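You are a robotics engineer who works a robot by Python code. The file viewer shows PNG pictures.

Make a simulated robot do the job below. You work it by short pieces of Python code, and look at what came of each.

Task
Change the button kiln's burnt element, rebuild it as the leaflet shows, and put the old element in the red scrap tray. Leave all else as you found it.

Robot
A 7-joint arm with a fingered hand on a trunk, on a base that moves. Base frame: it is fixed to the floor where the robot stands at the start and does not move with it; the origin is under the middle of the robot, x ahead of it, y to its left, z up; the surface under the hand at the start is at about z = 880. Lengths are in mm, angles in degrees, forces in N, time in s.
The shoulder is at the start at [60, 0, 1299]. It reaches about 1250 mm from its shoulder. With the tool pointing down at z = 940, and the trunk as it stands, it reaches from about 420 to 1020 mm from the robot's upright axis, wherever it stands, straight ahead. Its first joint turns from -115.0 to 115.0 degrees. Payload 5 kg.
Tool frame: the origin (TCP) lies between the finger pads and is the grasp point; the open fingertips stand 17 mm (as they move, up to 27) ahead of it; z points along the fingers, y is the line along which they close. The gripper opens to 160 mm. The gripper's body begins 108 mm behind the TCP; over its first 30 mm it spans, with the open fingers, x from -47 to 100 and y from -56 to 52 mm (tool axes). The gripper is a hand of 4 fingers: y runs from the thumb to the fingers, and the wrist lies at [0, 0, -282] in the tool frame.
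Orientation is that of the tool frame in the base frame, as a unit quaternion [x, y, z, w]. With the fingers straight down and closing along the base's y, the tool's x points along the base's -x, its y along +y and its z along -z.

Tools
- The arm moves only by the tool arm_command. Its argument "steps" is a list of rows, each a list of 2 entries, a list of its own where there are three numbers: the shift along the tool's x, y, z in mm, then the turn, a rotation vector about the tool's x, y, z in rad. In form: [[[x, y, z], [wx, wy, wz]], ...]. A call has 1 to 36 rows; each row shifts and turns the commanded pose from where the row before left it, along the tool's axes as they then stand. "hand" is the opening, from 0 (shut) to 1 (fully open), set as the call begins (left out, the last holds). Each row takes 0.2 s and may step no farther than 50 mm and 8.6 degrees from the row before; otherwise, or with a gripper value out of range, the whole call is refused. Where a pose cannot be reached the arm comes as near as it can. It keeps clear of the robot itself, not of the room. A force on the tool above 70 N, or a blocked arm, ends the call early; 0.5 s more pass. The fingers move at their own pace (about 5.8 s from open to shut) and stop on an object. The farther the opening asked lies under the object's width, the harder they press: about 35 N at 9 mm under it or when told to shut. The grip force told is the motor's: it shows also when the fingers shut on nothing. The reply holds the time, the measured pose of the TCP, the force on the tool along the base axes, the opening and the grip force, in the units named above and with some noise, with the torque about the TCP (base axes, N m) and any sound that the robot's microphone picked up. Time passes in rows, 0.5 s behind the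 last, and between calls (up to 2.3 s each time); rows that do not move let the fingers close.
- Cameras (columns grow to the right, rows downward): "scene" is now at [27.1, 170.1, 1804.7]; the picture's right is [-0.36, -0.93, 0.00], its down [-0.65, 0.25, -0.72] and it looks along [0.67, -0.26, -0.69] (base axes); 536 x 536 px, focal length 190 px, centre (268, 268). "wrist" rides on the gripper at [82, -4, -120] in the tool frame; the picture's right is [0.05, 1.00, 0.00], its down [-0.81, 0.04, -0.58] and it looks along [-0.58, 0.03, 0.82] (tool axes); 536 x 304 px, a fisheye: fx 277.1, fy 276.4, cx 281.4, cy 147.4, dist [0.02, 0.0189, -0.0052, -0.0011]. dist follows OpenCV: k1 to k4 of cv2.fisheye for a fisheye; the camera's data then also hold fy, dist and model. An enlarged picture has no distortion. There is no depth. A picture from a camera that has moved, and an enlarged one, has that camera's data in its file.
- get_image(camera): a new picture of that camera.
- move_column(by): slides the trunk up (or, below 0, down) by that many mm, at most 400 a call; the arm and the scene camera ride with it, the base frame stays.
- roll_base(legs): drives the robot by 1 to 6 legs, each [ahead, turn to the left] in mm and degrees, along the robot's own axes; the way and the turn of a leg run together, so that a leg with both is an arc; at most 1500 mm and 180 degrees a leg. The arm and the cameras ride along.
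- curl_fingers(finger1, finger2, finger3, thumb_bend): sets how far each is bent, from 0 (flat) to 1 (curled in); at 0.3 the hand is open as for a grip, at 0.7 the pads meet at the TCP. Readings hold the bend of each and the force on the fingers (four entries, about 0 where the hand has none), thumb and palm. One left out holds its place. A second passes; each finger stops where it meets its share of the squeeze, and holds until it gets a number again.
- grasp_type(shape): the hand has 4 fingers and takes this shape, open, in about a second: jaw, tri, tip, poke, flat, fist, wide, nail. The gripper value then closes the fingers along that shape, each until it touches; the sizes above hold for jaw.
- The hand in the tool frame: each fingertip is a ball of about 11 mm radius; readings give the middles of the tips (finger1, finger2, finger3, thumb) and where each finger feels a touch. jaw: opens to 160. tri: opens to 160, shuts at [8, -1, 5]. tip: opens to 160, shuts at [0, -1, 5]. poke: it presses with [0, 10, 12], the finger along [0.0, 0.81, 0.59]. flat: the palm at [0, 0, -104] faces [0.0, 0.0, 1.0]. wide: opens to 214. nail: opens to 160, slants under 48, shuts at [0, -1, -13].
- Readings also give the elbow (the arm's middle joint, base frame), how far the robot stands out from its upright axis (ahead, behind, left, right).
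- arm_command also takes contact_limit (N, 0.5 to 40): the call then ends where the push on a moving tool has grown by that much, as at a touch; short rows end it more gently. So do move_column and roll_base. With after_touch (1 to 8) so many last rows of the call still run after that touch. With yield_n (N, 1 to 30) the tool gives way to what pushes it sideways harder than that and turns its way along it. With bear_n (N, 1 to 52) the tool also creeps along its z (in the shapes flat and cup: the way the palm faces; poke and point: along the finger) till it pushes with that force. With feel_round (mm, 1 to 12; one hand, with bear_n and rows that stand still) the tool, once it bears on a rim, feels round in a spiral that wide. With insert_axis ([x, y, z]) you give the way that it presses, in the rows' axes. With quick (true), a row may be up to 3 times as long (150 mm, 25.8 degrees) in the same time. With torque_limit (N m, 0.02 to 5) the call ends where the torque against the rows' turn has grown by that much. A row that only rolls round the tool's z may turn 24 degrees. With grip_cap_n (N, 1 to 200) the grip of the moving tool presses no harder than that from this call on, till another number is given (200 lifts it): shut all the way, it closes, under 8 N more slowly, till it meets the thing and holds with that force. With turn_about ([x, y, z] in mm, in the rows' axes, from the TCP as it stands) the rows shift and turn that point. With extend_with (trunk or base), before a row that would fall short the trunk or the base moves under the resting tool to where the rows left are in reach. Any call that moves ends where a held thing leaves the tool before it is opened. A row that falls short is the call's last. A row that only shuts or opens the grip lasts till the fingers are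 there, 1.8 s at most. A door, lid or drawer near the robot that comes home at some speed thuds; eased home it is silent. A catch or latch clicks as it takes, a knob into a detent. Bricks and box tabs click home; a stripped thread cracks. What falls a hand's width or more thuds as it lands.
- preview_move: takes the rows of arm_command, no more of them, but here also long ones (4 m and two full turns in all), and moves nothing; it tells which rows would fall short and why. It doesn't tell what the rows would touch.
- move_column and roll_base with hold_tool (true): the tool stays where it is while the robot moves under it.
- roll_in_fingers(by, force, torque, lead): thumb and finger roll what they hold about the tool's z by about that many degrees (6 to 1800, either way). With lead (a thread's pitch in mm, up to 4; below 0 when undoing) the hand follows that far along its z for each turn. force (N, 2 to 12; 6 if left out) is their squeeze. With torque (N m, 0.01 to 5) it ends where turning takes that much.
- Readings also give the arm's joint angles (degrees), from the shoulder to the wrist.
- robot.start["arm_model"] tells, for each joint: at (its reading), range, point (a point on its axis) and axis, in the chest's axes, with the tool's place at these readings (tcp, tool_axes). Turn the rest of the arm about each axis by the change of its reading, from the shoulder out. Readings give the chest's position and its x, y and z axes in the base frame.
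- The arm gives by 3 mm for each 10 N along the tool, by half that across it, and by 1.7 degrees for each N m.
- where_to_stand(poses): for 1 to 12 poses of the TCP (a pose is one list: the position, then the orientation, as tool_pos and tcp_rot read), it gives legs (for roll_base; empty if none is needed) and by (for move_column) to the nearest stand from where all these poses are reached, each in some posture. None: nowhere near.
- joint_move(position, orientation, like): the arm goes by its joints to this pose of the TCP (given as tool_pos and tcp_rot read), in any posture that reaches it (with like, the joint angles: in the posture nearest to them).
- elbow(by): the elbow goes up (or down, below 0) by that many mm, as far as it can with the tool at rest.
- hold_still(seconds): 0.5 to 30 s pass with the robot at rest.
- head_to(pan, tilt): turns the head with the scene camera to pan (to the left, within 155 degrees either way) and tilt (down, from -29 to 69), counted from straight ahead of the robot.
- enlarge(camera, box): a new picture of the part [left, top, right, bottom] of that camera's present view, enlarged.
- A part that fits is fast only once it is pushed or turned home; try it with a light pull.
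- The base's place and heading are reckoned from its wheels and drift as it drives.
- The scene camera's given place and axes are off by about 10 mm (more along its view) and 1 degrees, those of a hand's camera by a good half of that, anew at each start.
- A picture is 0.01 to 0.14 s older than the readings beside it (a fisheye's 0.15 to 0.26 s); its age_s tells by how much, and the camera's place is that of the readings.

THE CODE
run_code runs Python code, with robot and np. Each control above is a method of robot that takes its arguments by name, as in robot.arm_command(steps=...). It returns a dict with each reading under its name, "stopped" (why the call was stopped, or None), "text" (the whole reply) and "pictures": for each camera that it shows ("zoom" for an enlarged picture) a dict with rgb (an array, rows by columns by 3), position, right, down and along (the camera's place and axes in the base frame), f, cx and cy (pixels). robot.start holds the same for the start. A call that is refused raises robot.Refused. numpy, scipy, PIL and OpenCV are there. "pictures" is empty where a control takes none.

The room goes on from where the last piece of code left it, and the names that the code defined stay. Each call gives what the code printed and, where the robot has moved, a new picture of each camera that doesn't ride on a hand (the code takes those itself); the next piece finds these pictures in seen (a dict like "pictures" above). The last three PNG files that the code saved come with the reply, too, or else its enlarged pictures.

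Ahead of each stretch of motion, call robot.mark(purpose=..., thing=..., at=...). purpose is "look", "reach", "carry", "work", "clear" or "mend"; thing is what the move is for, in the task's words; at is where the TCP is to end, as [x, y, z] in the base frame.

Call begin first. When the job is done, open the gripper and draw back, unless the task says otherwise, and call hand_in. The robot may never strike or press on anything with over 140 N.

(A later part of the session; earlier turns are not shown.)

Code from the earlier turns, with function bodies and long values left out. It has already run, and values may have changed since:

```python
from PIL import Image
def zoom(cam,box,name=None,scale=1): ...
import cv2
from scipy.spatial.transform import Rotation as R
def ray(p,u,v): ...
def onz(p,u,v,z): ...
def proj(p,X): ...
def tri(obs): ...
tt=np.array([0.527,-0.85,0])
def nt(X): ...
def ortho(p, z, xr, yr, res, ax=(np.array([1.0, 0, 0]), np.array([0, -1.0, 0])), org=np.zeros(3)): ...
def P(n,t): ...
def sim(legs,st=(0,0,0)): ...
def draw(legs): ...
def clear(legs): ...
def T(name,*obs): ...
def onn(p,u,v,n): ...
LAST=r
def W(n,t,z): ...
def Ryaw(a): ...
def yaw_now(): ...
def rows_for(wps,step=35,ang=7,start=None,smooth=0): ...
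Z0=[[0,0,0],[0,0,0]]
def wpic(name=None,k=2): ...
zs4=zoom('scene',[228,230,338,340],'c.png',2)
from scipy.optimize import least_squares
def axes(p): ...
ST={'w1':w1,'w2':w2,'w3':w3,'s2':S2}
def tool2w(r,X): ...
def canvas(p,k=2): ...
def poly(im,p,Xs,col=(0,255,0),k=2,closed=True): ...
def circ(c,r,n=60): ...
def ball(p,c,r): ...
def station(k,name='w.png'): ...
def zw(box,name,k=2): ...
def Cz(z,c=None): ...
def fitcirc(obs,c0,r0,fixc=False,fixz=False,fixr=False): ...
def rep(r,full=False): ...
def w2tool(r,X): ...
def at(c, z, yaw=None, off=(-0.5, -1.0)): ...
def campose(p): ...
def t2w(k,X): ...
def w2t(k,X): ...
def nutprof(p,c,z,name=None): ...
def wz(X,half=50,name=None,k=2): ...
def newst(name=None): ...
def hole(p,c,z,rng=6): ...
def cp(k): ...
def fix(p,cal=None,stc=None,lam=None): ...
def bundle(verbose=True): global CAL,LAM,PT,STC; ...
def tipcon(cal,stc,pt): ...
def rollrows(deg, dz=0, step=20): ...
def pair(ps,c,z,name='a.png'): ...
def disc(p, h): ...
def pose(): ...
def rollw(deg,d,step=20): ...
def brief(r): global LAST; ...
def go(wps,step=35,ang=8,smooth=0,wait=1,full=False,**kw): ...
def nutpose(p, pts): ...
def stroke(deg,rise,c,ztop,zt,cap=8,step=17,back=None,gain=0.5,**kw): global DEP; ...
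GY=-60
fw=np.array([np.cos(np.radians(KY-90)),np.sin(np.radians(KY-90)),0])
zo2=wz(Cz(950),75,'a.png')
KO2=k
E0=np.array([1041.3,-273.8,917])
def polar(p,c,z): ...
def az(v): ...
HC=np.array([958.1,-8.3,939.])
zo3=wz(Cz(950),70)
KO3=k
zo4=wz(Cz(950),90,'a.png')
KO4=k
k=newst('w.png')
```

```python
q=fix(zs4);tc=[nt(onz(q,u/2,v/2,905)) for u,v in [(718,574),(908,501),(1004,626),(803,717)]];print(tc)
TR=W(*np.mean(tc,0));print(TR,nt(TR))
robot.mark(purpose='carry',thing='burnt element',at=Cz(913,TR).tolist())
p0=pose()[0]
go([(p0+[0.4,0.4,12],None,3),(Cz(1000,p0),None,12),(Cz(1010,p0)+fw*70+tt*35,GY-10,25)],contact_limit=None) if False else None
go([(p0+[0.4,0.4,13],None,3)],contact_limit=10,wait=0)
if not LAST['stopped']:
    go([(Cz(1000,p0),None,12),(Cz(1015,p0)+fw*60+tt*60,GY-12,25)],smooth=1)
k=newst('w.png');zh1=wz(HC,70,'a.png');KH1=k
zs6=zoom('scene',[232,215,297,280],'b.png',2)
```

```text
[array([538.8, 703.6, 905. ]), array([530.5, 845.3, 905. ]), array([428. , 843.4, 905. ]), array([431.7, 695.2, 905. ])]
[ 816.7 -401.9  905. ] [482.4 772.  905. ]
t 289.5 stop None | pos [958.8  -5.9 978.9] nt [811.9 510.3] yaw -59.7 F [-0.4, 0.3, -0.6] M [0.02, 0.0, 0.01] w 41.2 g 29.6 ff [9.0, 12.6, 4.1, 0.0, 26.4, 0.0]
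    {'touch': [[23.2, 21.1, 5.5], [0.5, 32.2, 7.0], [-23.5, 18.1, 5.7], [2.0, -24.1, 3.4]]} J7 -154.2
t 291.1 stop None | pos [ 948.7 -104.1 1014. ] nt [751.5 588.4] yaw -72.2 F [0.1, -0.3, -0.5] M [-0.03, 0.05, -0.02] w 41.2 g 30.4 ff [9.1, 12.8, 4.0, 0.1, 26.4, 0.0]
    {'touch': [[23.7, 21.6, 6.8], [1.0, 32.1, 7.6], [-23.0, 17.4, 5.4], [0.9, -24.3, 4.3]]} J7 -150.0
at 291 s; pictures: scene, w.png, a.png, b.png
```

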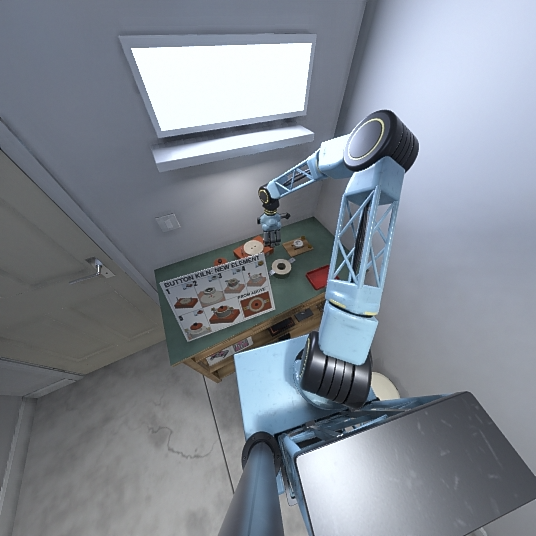

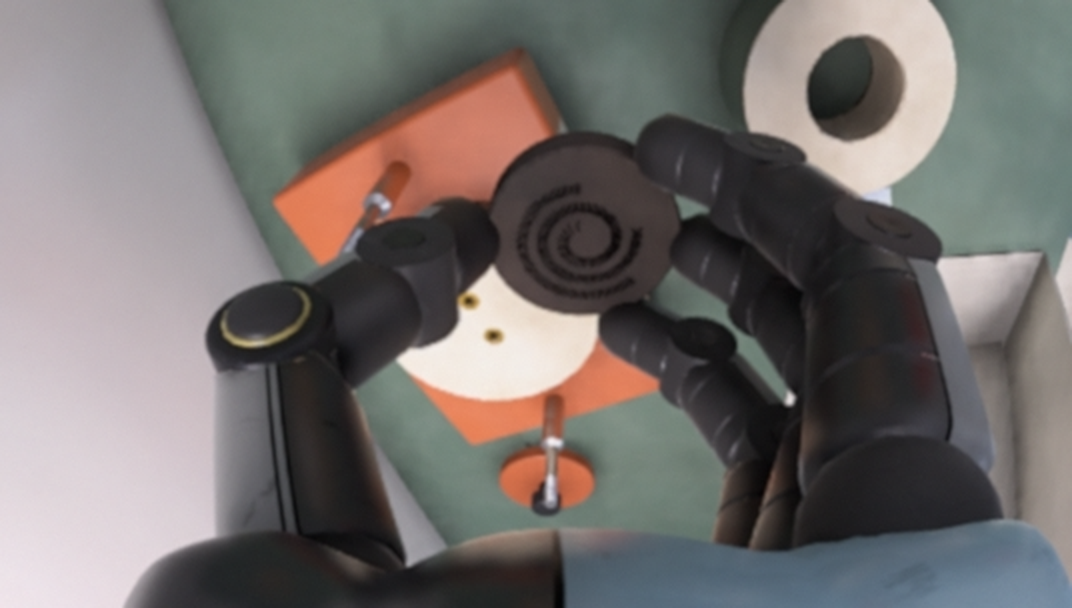

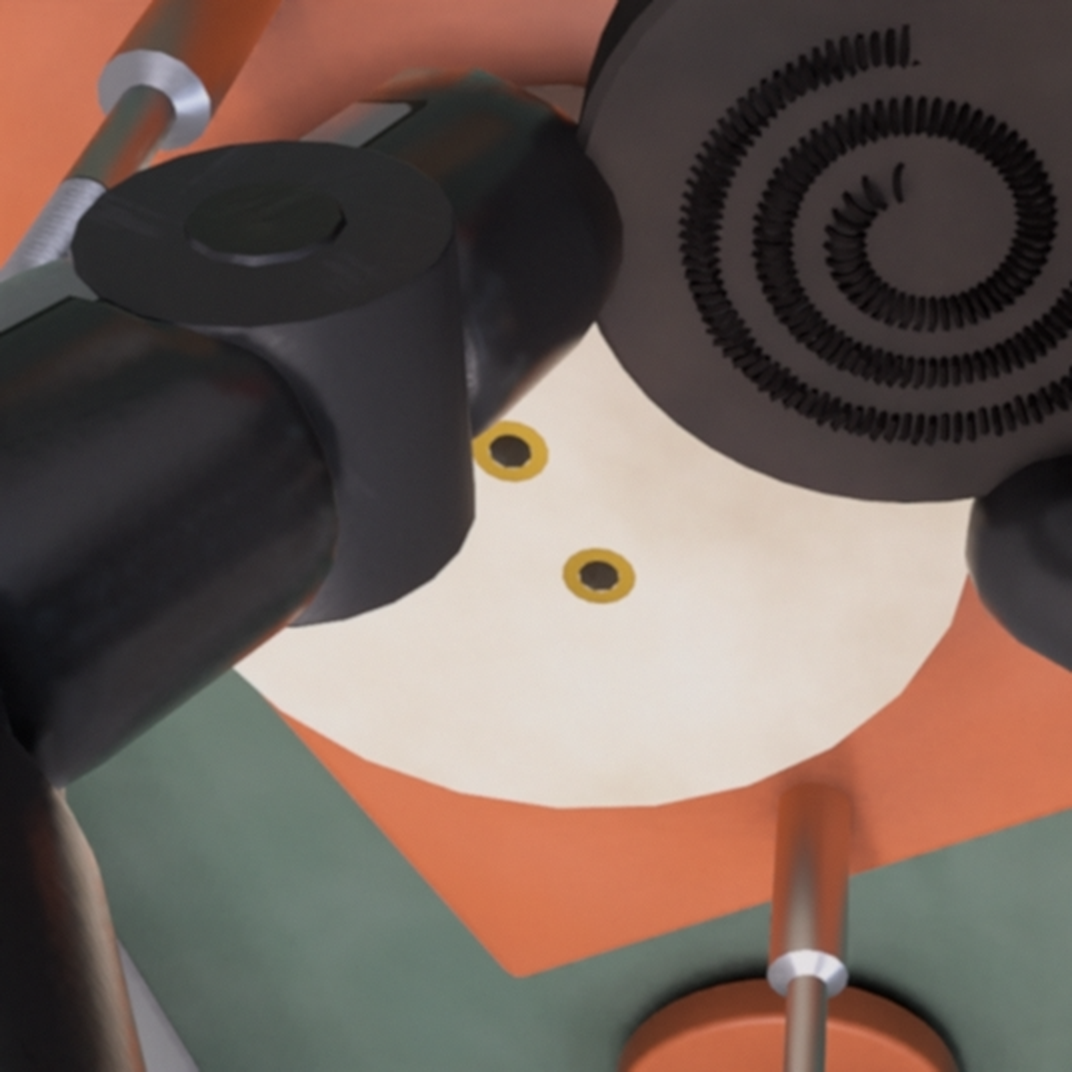

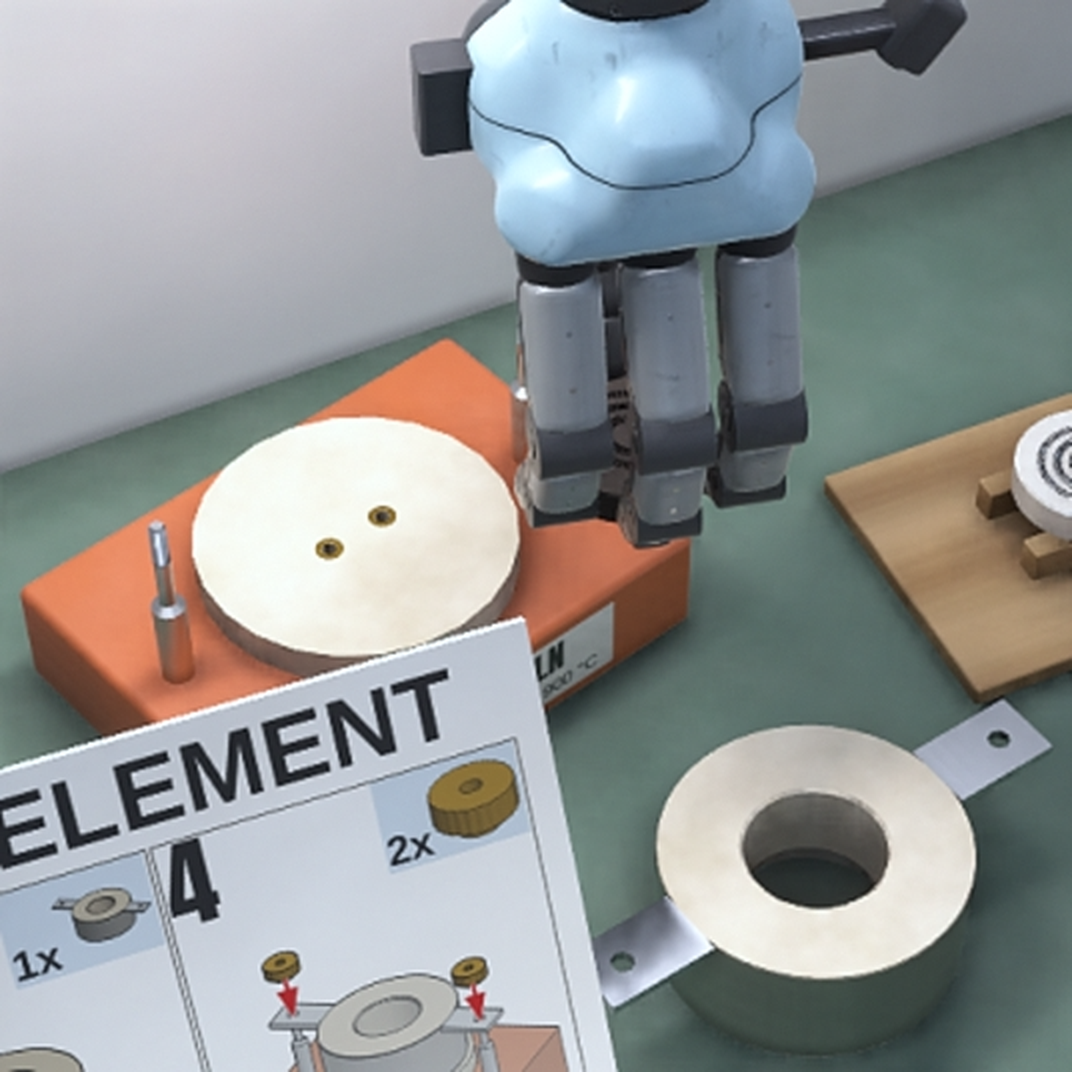

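```python
q=fix(zh1);s1=onz(q,510.5/2,451/2,939.3);s2=onz(q,599/2,576/2,939.3);print(s1,s2,(s1+s2)/2,np.linalg.norm(s1-s2),az(s1-s2),np.linalg.norm(onz(q,579/2,576/2,939.3)-onz(q,619/2,576/2,939.3)))
go([(W(620,680,1010),-105),(Cz(985,TR),-143),(Cz(955,TR),-147)],step=35,smooth=1)
k=newst('w.png');zt1=zw([130,0,430,260],'a.png')
```

```text
[968.9 -18.4 939.3] [951.8  -1.9 939.3] [960.4 -10.1 939.3] 23.77430633715835 -43.87976822572258 5.5595274110008255
t 294.0 stop None | pos [ 816.  -399.9  956.4] nt [482.9 769.9] yaw -146.7 F [-0.3, -0.4, -0.8] M [-0.02, 0.01, -0.04] w 41.0 g 30.2 ff [9.1, 12.9, 3.9, 0.0, 26.6, 0.0]
    {'touch': [[24.0, 21.4, 5.7], [1.4, 32.1, 7.2], [-23.0, 18.5, 5.0], [1.7, -23.6, 5.8]]} J7 -108.0
at 294 s; pictures: scene, w.png, a.png
```

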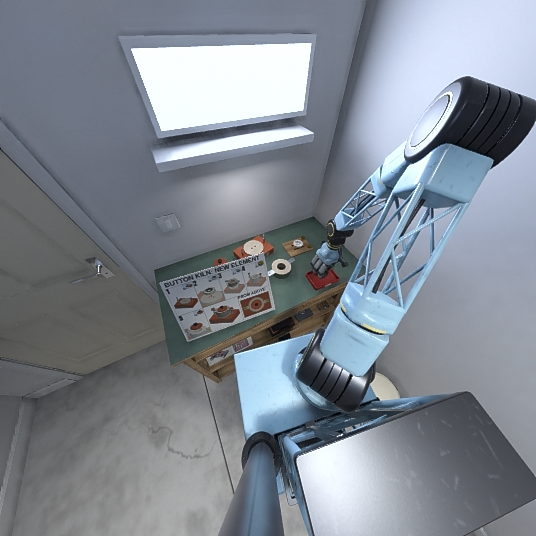

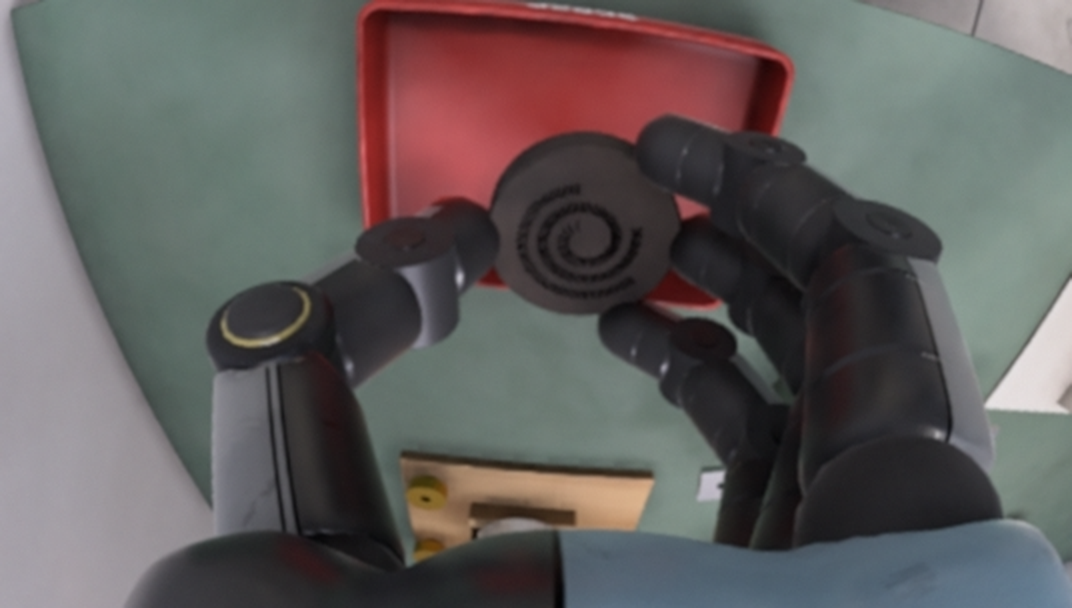

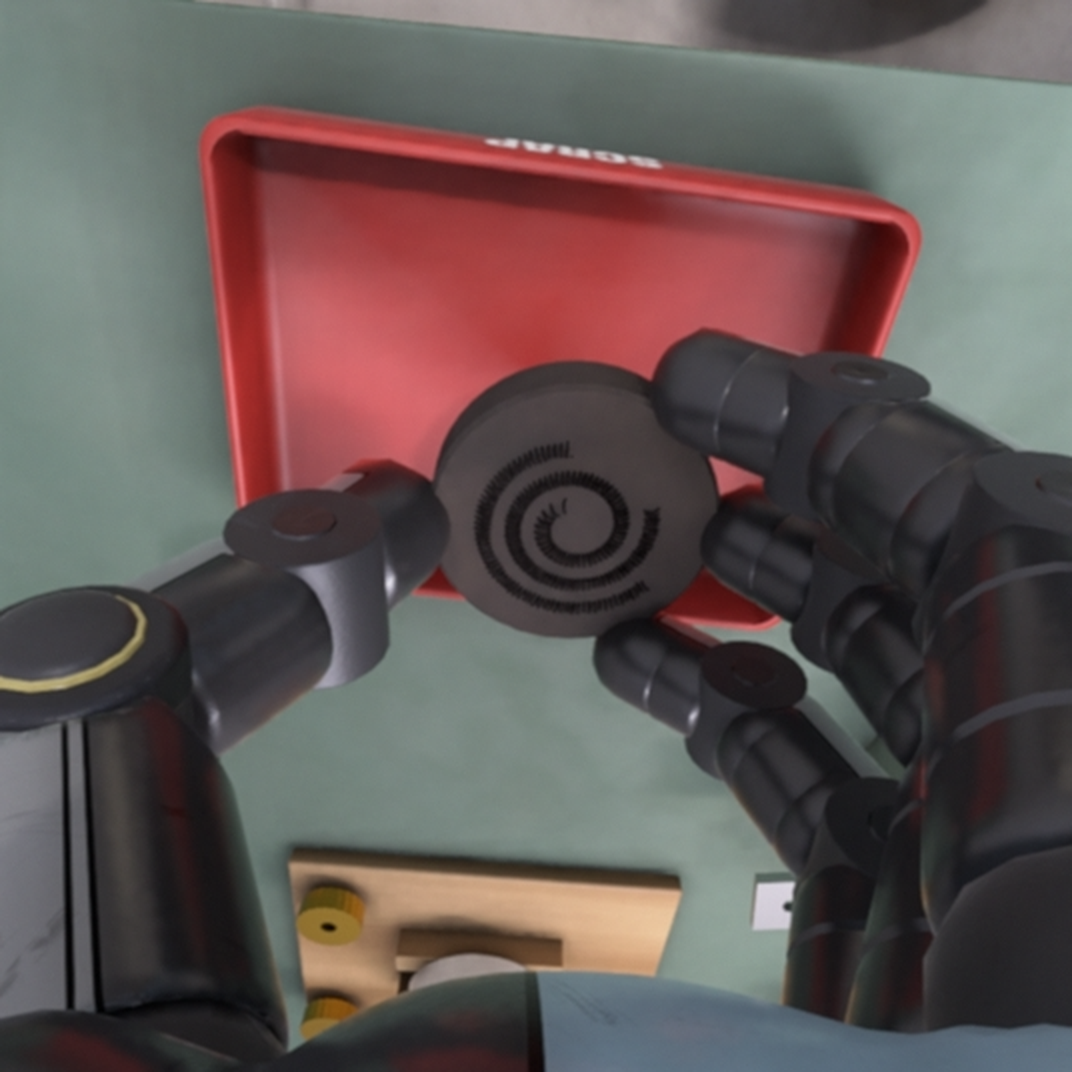

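```python
q=fix(zt1);print([w2t(k,onz(q,u/2,v/2,905)) for u,v in [(550,167),(212,300),(893,310),(720,622)]])
go([(Cz(924,TR),-147)],step=16,wait=0)
go([(Cz(902,TR),-147)],step=2.5,contact_limit=3,wait=0)
k=newst('w.png');print(pose()[0],LAST['finger forces'])
```

```text
[array([58. , -4.4, 51. ]), array([ 28.1, -77.3,  50.9]), array([34.4, 72.4, 50.5]), array([-52. ,  49.7,  49.7])]
t 294.9 stop None | pos [ 815.4 -402.4  923.2] nt [481.  771.8] yaw -147.1 F [0.6, 0.5, -0.5] M [-0.01, -0.04, 0.03] w 41.0 g 30.4 ff [9.1, 12.9, 3.9, 0.0, 26.7, 0.1]
    {'touch': [[23.8, 21.0, 6.5], [0.7, 32.2, 7.2], [-23.1, 17.7, 4.7], [0.8, -24.5, 4.6]]} J7 -106.4
t 296.5 stop stopped in row 6: the force on the tool changed by as much as was asked; the commanded pose now lies on the row's line, as far along as the tool got | pos [ 817.2 -403.3  912.9] nt [482.1 773.5] yaw -147.2 F [0.1, -0.4, -0.8] M [-0.02, 0.01, 0.04] w 41.0 g 30.2 ff [9.1, 12.9, 4.0, 0.0, 26.7, 0.1]
    {'touch': [[24.7, 21.1, 6.1], [1.0, 32.0, 6.6], [-23.3, 16.5, 4.8], [1.2, -24.0, 5.1]]} J7 -106.1
    ["stopped in row 6: the force on the tool changed by as much as was asked; the commanded pose now lies on the row's line, as far along as the tool got"]
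[ 818.5 -402.9  913.8] [9.1, 12.9, 4.0, 0.0, 26.7, 0.1]
at 297 s; pictures: scene, w.png
```

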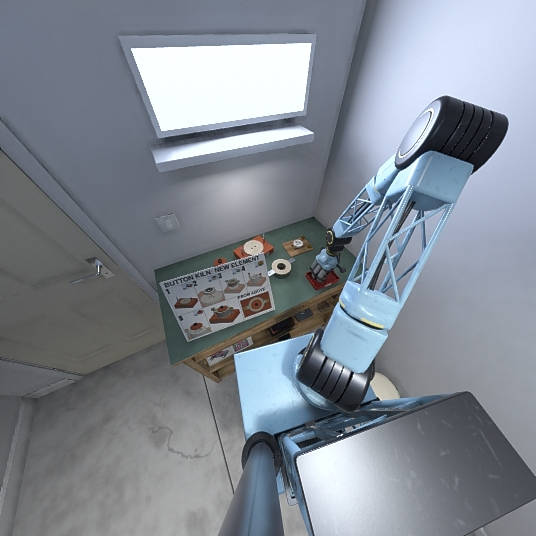

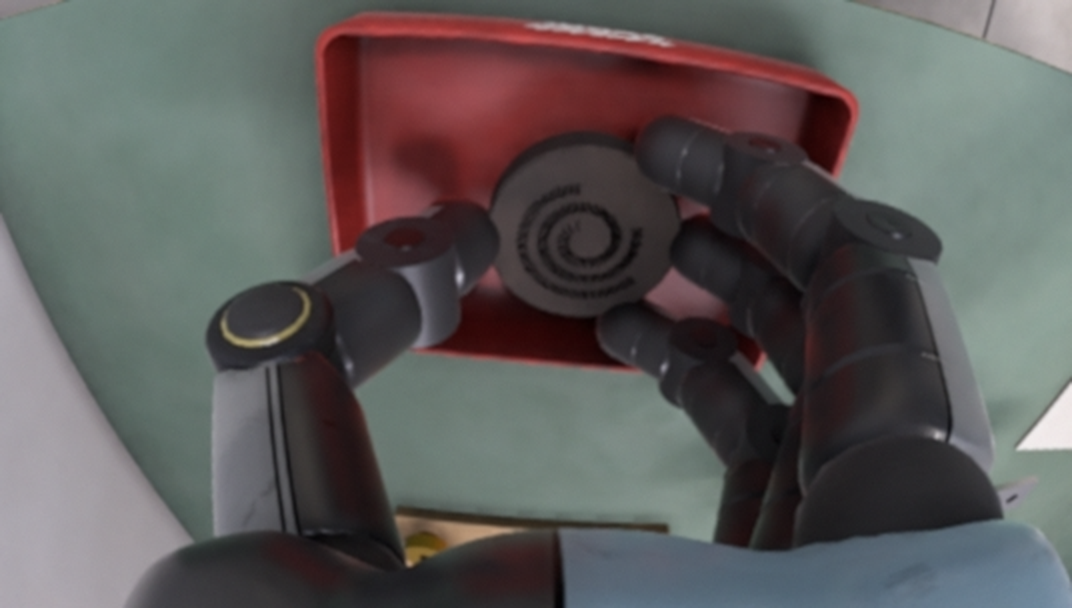

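```python
robot.mark(purpose='clear',thing='burnt element',at=Cz(965,TR).tolist())
rep(robot.arm_command(steps=[Z0,Z0],hand=0.44))
EY=GY-16.1
robot.mark(purpose='reach',thing='new element',at=Cz(924,E0).tolist())
go([(Cz(950,TR),-147,18),(W(560,775,985),-128),(Cz(975,E0),EY),(at(E0,950,EY,(0,1)),EY,13)],step=35,smooth=1,hand=0.46)
k=newst('w.png');ze3=wz(E0,70,'a.png');KE3=k
zs6=zoom('scene',[275,225,345,295],'b.png',1.5)
```

```text
t 298.4 stop None | pos [ 817.2 -403.5  912.8] nt [482.  773.6] yaw -147.2 F [0.1, 0.0, 0.2] M [-0.03, 0.03, 0.01] w 71.4 g 0.0 ff [0.0, 0.0, 0.1, 0.0, 0.0, 0.1]
    {'mean force': [0.05, 0.02, 0.32]} J7 -106.1
t 302.0 stop None | pos [1042.7 -277.3  951.1] nt [740.2 785.2] yaw -76.5 F [-0.2, -0.1, 0.4] M [0.0, 0.0, 0.03] w 73.0 g 0.0 ff [0.0, 0.0, 0.1, 0.0, 0.1, 0.0]
    {} J7 -161.9
at 302 s; pictures: scene, w.png, a.png, b.png
```

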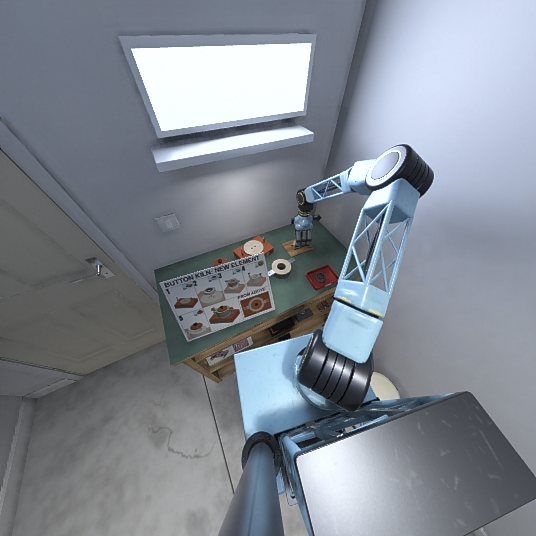

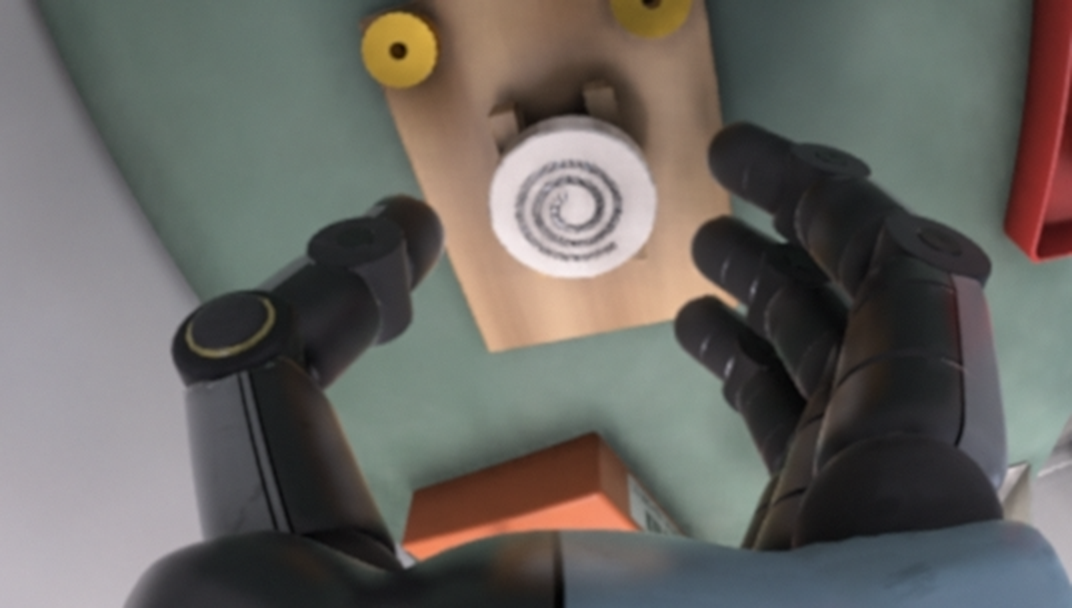

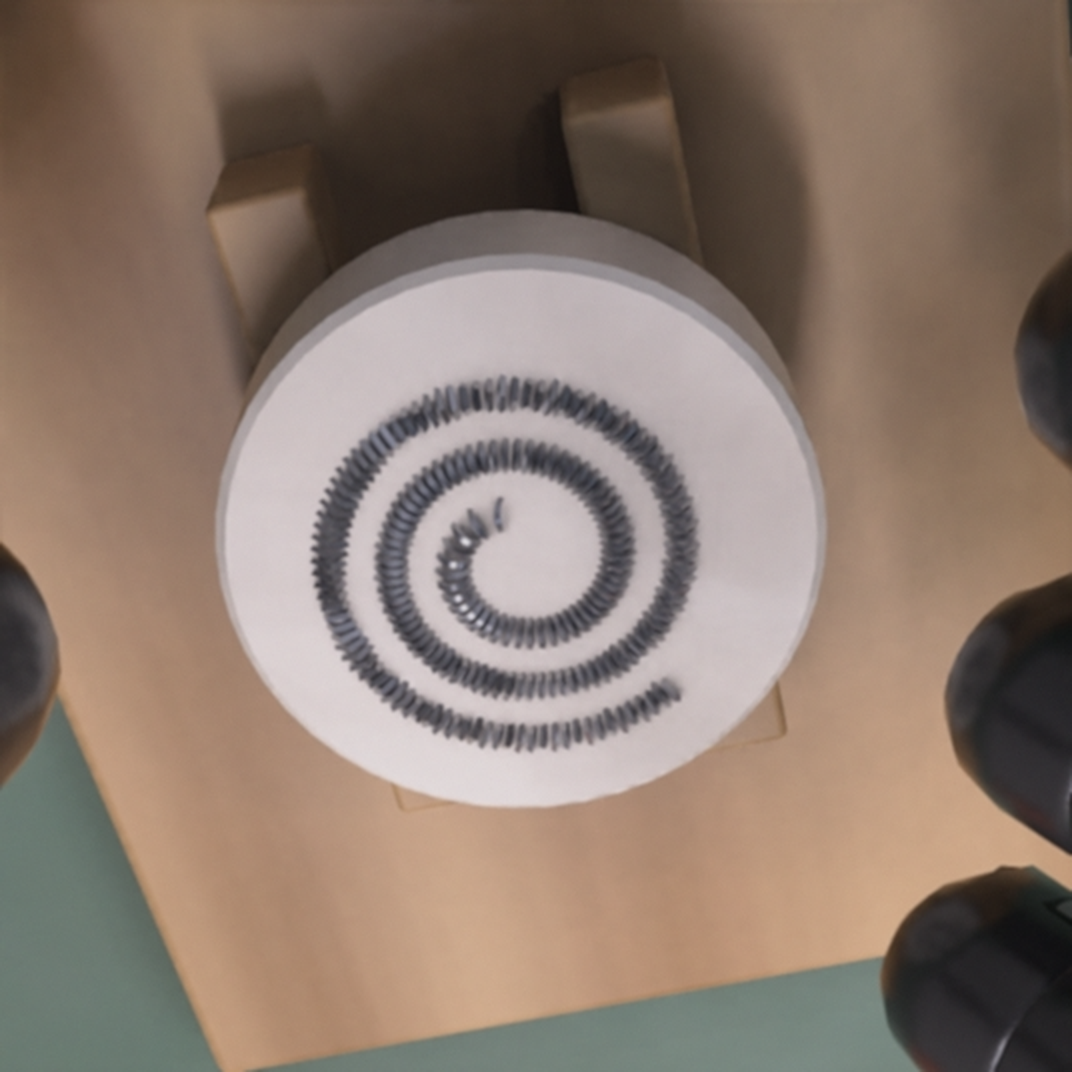

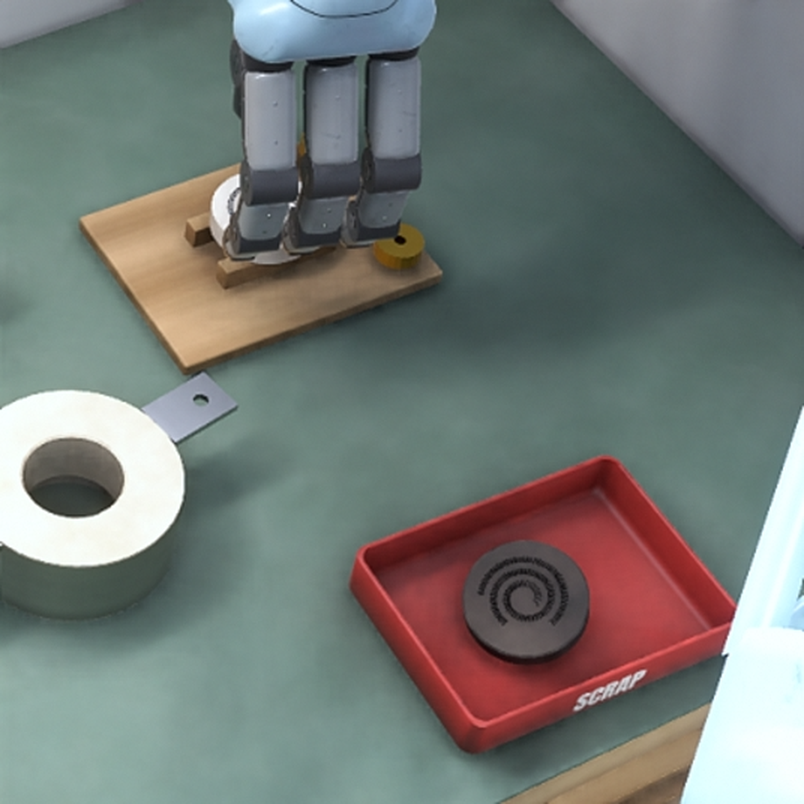

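```python
from scipy.ndimage import map_coordinates, gaussian_filter
def toolcam(p):
    # the picture's camera expressed in the tool frame, with z flipped up (X=x, Y=-y, Z=-z)
    q=fix(p,stc={});P0,Q=campose(ST[p['st']]);M=np.diag([1,-1,-1])@Q.inv().as_matrix();o=dict(q)
    o['position']=M@(q['position']-P0)
    for a in ('right','down','along'): o[a]=M@q[a]
    return o
FL=np.array([1,-1,-1])
def edgefit(p,c_tool,r,angs,rng=3,free_r=False,fixz=False,show=None):
    q=toolcam(p);c=np.array(c_tool,float)*FL;g=gaussian_filter(p['rgb'].astype(float),(0.7,0.7,0))
    for it,w in enumerate((rng,1.0,0.6)):
        pts=[]
        for a in np.radians(angs):
            rs=np.arange(r-w,r+w,0.05);uv=np.array([proj(q,c+s_*np.array([np.cos(a),np.sin(a),0])) for s_ in rs])-0.5
            if uv.min()<1 or uv.max()>534: continue
            v=np.stack([map_coordinates(g[...,i],[uv[:,1],uv[:,0]],order=1) for i in range(3)],1)
            d=np.linalg.norm(gaussian_filter(np.gradient(v,axis=0),(2,0)),axis=1);pts.append(uv[d.argmax()]+0.5)
        z0=c[2]
        def f(x):
            cc=np.array([x[0],x[1],z0 if fixz else x[2]]);return [np.linalg.norm(onz(q,u,v,cc[2])-cc)-(x[3] if free_r else r) for u,v in pts]
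        s_=least_squares(f,[*c,r],loss='cauchy',f_scale=0.15);c=np.array([s_.x[0],s_.x[1],z0 if fixz else s_.x[2]])
    if show:
        im=canvas(p)
        for u,v in pts: cv2.circle(im,(int(u*2),int(v*2)),2,(0,255,0),-1)
        Image.fromarray(im).save(show)
    return c*FL,round(float(np.median(np.abs(s_.fun))),3),round(s_.x[3],2)
ang=np.arange(85,276,4)
np.set_printoptions(precision=2,suppress=True)
print('old, tips on hearth',edgefit(zo3,w2t(KO3,[958,-8.2,952.3]),28.6,ang,show='a.png'))
o2=edgefit(zo2,w2t(KO2,[958,-8.2,952.3]),28.6,ang);print(o2,t2w(KO2,o2[0]))
e3=edgefit(ze3,w2t(KE3,E0),28.6,ang,show='b.png');print('new',e3,t2w(KE3,e3[0]))
print(pose()[0],campose(ST[KE3])[0])
```

```text
old, tips on hearth (array([1.9 , 0.37, 6.24]), 0.015, np.float64(28.6))
(array([ 1.25,  1.1 , 51.35]), 0.037, np.float64(28.6)) [959.18  -9.39 954.28]
new (array([-2.57,  0.78, 34.52]), 0.031, np.float64(28.6)) [1042.44 -273.52  914.33]
[1043.34 -276.35  949.64] [1043.69 -275.84  948.85]
at 302 s; pictures: a.png, b.png
```

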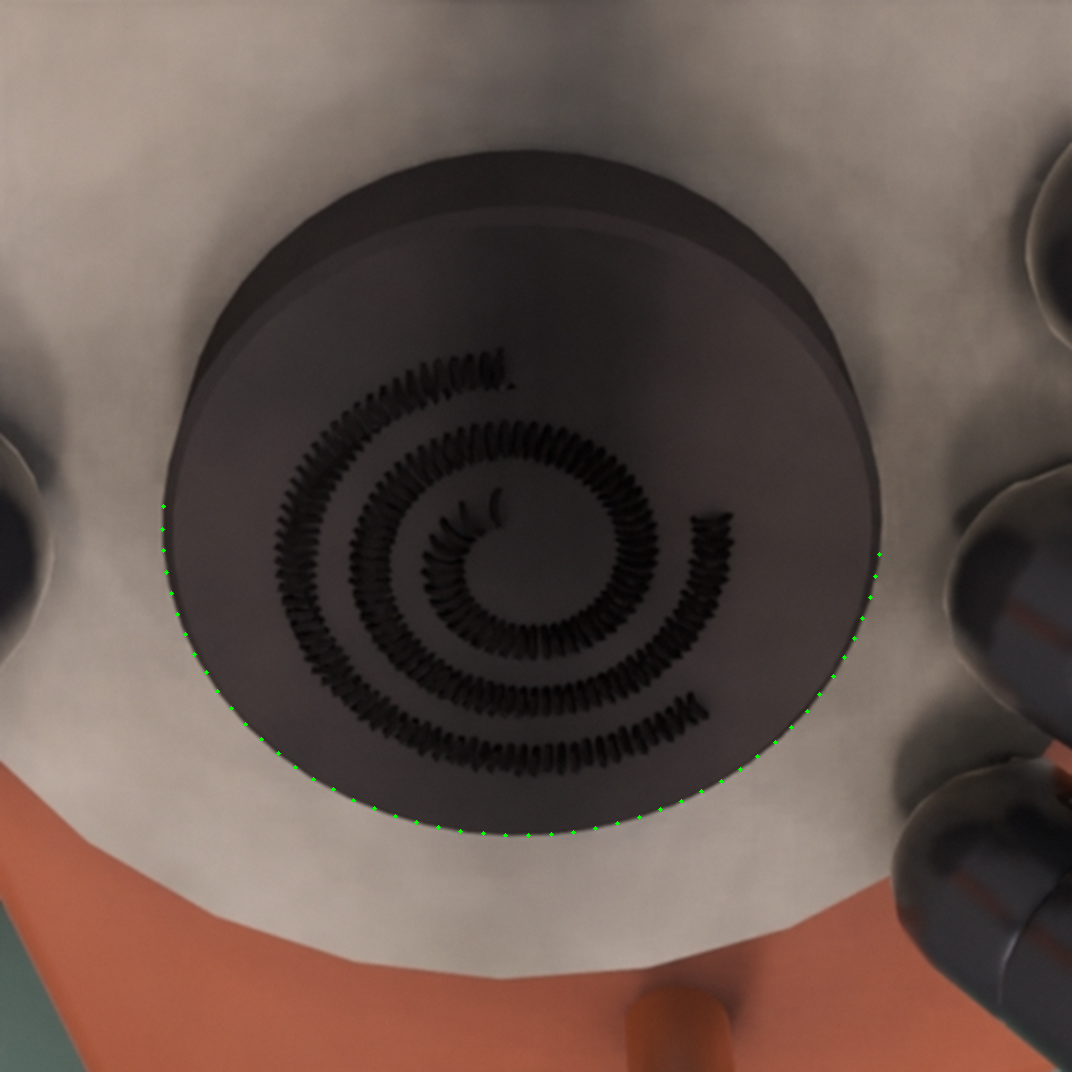

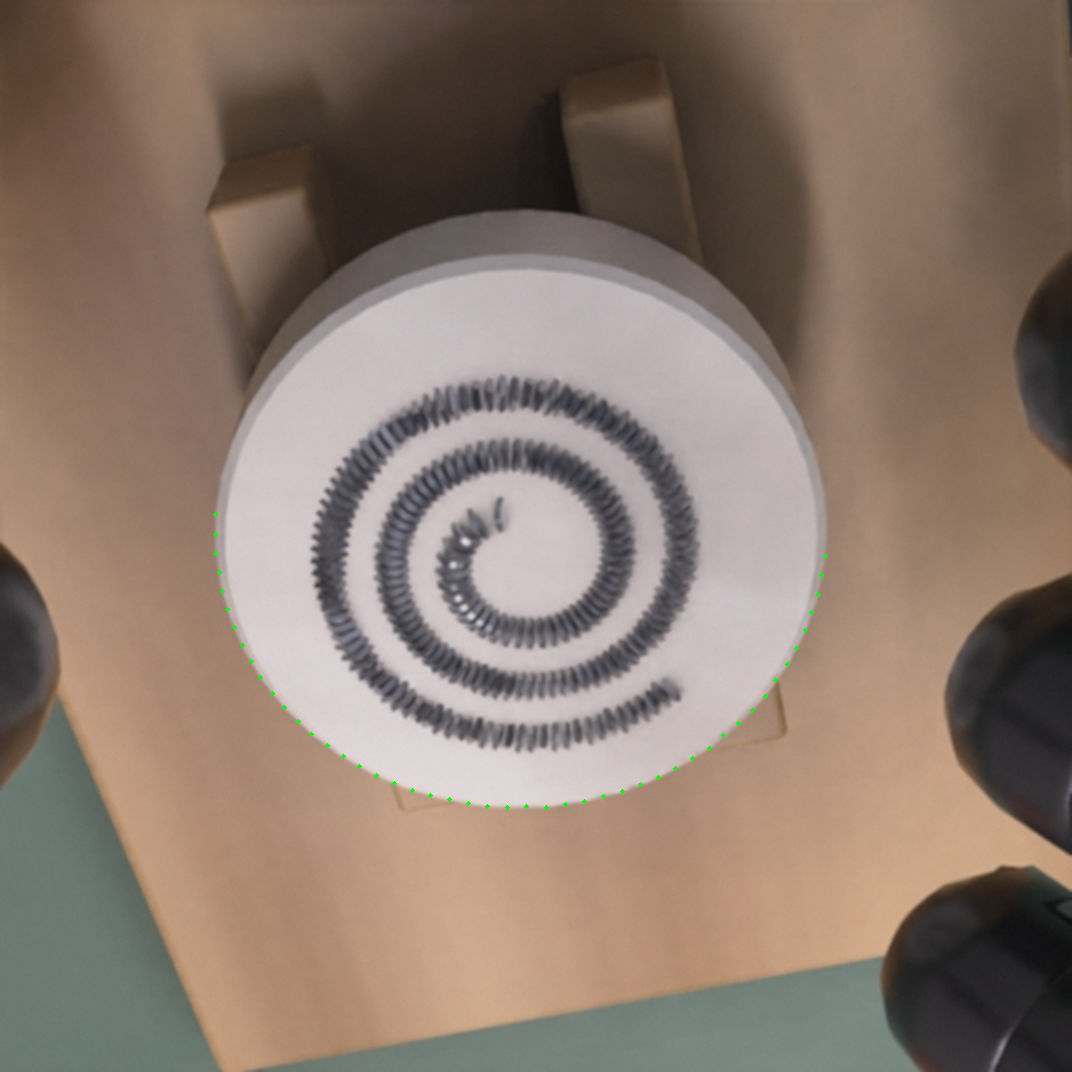

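```python
def tmove(d,n=1,yaw=0,wait=1,**kw):
    return rep(robot.arm_command(steps=[[(np.array(d,float)/n).tolist(),[0,0,-np.radians(yaw)/n]]]*n+[Z0]*wait,**kw))
tmove([-2.5,-0.7,27.5],3,hand=0.42)
k=newst('w.png');ze4=wz(E0,70);KE4=k;e4=edgefit(ze4,[0,1.5,7],28.6,ang,show='a.png');print(e4,pose()[0],np.degrees((Ryaw(EY).inv()*pose()[1]).as_rotvec()))
```

```text
t 303.0 stop None | pos [1043.6 -273.   923.6] nt [743.19 782.03] yaw -76.4 F [-0.6, -0.2, -0.1] M [-0.01, 0.0, 0.01] w 67.4 g 0.0 ff [0.0, 0.0, 0.1, 0.0, 0.0, 0.1]
    {} J7 -161.0
(array([-2.84,  1.67, 10.86]), 0.061, np.float64(28.6)) [1043.1 -272.5  923.3] [ 0.25 -0.11  0.35]
at 303 s; pictures: scene, w.png, a.png
```

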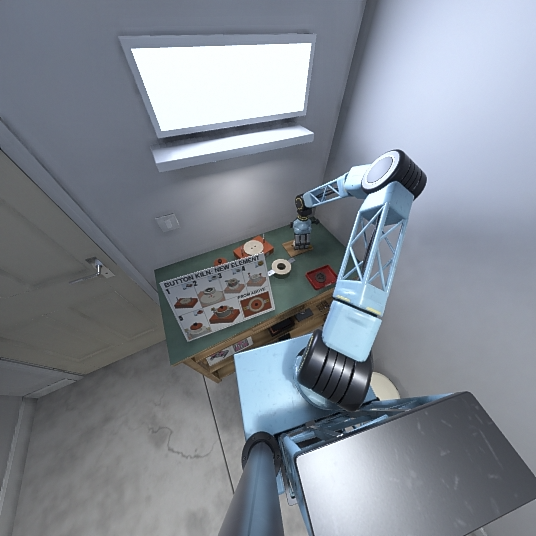

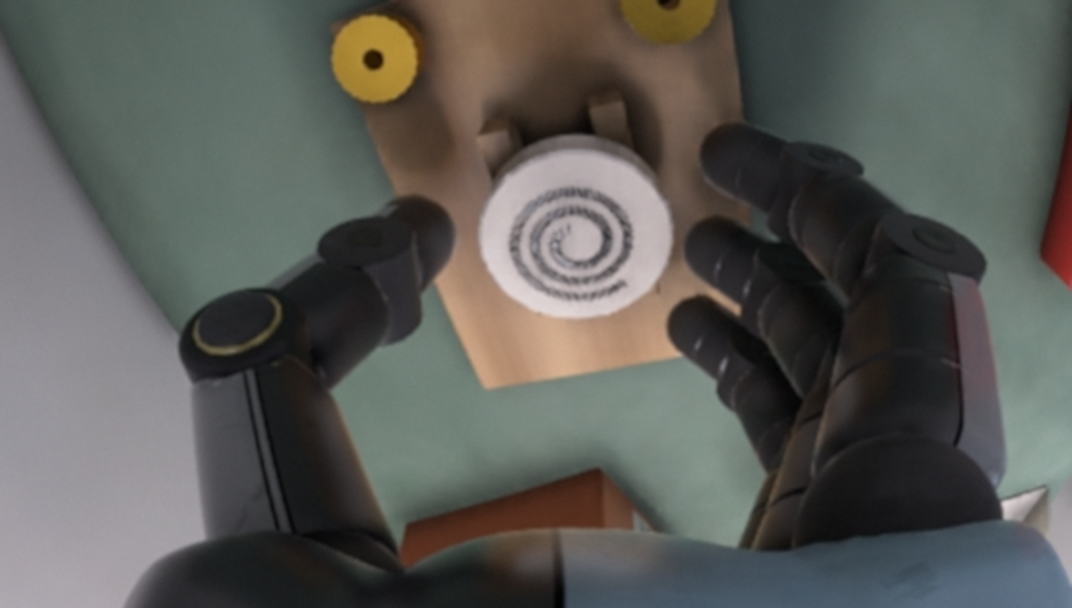

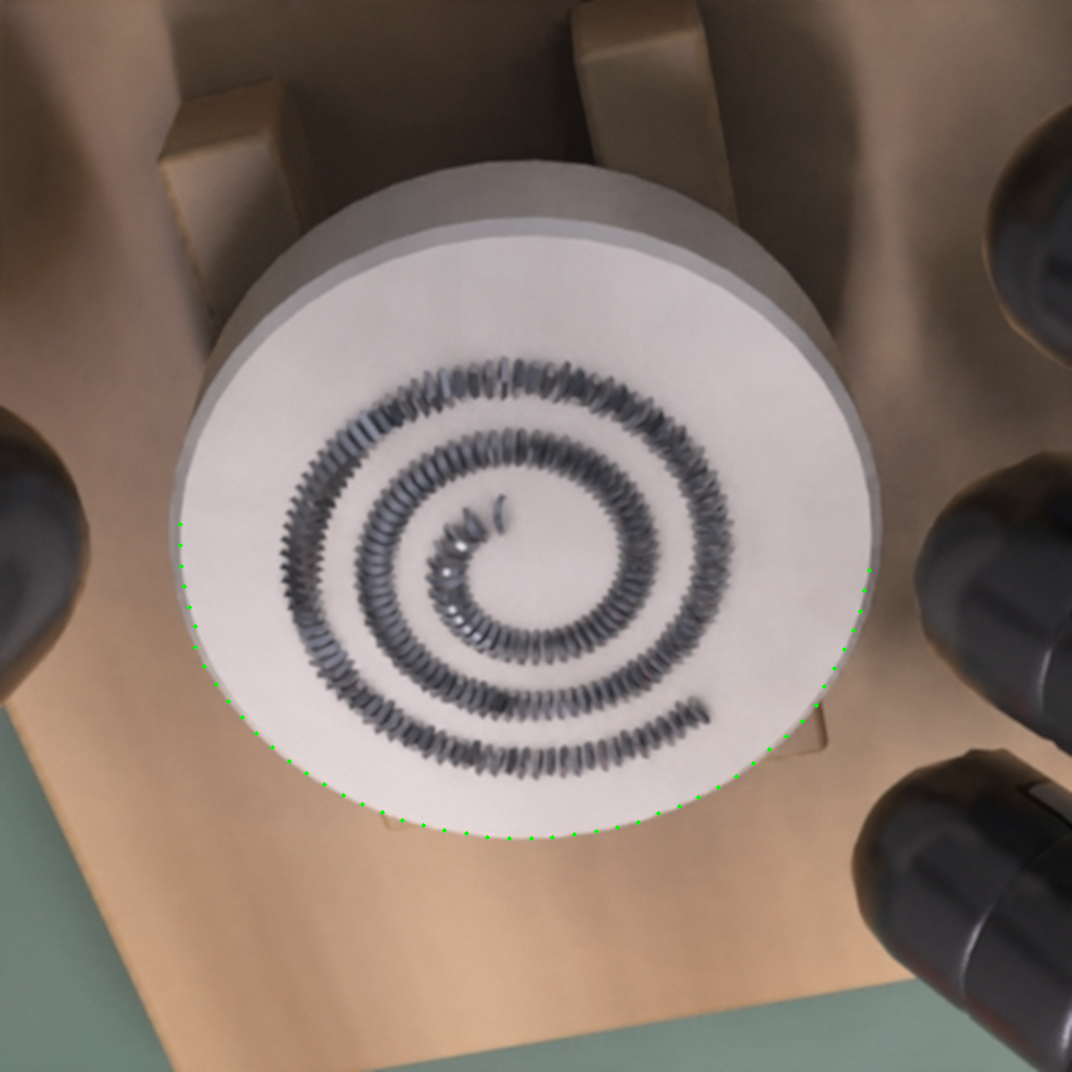

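```python
gx,gy=np.meshgrid(np.arange(-24,24.01,0.3),np.arange(-24,24.01,0.3),indexing='ij')
def samp(q,g,x):
    # x: centre (flipped tool frame), yaw, tilt about X, tilt about Y
    Rm=R.from_euler('zxy',x[3:6],degrees=True).as_matrix()
    X=np.stack([gx,gy,np.full_like(gx,1.8)],-1)@Rm.T+x[:3]-q['position']
    u=q['cx']+q['f']*(X@q['right'])/(X@q['along']);v=q['cy']+q.get('fy',q['f'])*(X@q['down'])/(X@q['along'])
    return map_coordinates(g,[v-0.5,u-0.5],order=1)
def prep(p,s_):
    g=p['rgb'].astype(float).mean(2);bg=gaussian_filter(cv2.morphologyEx(g,cv2.MORPH_CLOSE,np.ones((27,27))),4)
    return gaussian_filter(np.clip((1-g/bg-0.12)/0.2,0,1),s_)
X_REF=np.array([1.9,-0.37,-6.24,0,0,0])
def coil(p,c_tool,tilt=False,yaw=0):
    x=np.array([*(np.array(c_tool)*FL),yaw,0,0.]);q=toolcam(p)
    rr=np.hypot(gx,gy);aa=np.degrees(np.arctan2(gy,gx));m=(rr<23)&~((rr>13)&(aa<20)&(aa>-95))
    for s_ in (8,4,2):
        Tm=samp(toolcam(zo3),prep(zo3,s_),X_REF)[m];Tm=(Tm-Tm.mean())/Tm.std();g=prep(p,s_*p['f']/zo3['f'])
        n=6 if tilt else 4
        def f(y):
            v=samp(q,g,np.r_[y,x[n:]])[m];return (v-v.mean())/v.std()-Tm
        sol=least_squares(f,x[:n],diff_step=None,x_scale=1.0,method='lm');x[:n]=sol.x
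    return x[:3]*FL,x[3:],round(float(1-np.mean(sol.fun**2)/2),3)
print('new now',coil(ze4,[-0.6,1.6,7.8]))
print('new before',coil(ze3,e3[0]))
print('old above',coil(zo2,o2[0]),az(campose(ST[KO2])[1].apply([1,0,0])),az(campose(ST[KO3])[1].apply([1,0,0])))
print('old gripped',coil(zo4,[1.9,3,6.2]),az(campose(ST[KO4])[1].apply([1,0,0])))
```

```text
new now (array([0.18, 1.36, 7.22]), array([0.04, 0.  , 0.  ]), 0.995)
new before (array([-2.73,  0.74, 34.83]), array([0., 0., 0.]), 0.994)
old above (array([ 1.3 ,  1.09, 51.13]), array([-0.1,  0. ,  0. ]), 0.998) -60.16987364659121 -60.06290664085059
old gripped (array([2.04, 2.35, 5.81]), array([-0.73,  0.  ,  0.  ]), 0.998) -59.574166899086364
at 303 s; pictures: none, as the robot has not moved
```

```python
rep(robot.arm_command(steps=[Z0]*3,hand=0.1,grip_cap_n=24))
k=newst();z_=wz(E0,70);print(coil(z_,[0.2,2,7.2],True),LAST['fingertips'])
robot.mark(purpose='carry',thing='new element',at=Cz(960,HC).tolist())
tmove([0,0,-24],4,contact_limit=8,wait=0)
k=newst('w.png');z_=wz(pose()[0]-[0,0,7],70,'a.png');print(coil(z_,[0.2,2,7.2],True),coil(z_,[0.2,2,7.2]))
```

```text
t 304.6 stop None | pos [1043.7 -273.   923.8] nt [743.27 782.08] yaw -76.4 F [0.2, 0.3, 1.3] M [0.02, 0.01, -0.01] w 40.6 g 24.4 ff [3.8, 10.9, 6.0, 0.0, 21.6, 0.0]
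    {'mean force': [0.14, 0.03, -0.04], 'touch': [[22.7, 20.2, 5.8], [-0.9, 32.9, 7.3], [-23.7, 21.5, 6.4], [0.7, -23.5, 5.2]]} J7 -161.0
(array([-0.38,  4.73,  7.55]), array([-1.22,  0.86,  0.52]), 0.993) [[30.4, 23.5, 5.5], [0.0, 41.1, 6.1], [-31.0, 26.0, 5.7], [-0.4, -32.1, 3.5]]
t 306.1 stop None | pos [1043.  -271.2  946.8] nt [743.63 780.18] yaw -76.5 F [0.2, -1.2, -1.0] M [0.01, -0.03, 0.0] w 40.6 g 23.8 ff [3.7, 10.7, 6.0, 0.0, 21.3, 0.1]
    {'touch': [[22.9, 19.5, 6.9], [-1.3, 33.0, 7.3], [-24.2, 20.4, 6.8], [1.0, -23.9, 4.8]]} J7 -161.5
(array([-0.42,  4.41,  7.93]), array([-1.37,  0.96,  0.82]), 0.993) (array([-0.22,  4.39,  7.55]), array([-1.23,  0.  ,  0.  ]), 0.991)
at 306 s; pictures: scene, w.png, a.png
```

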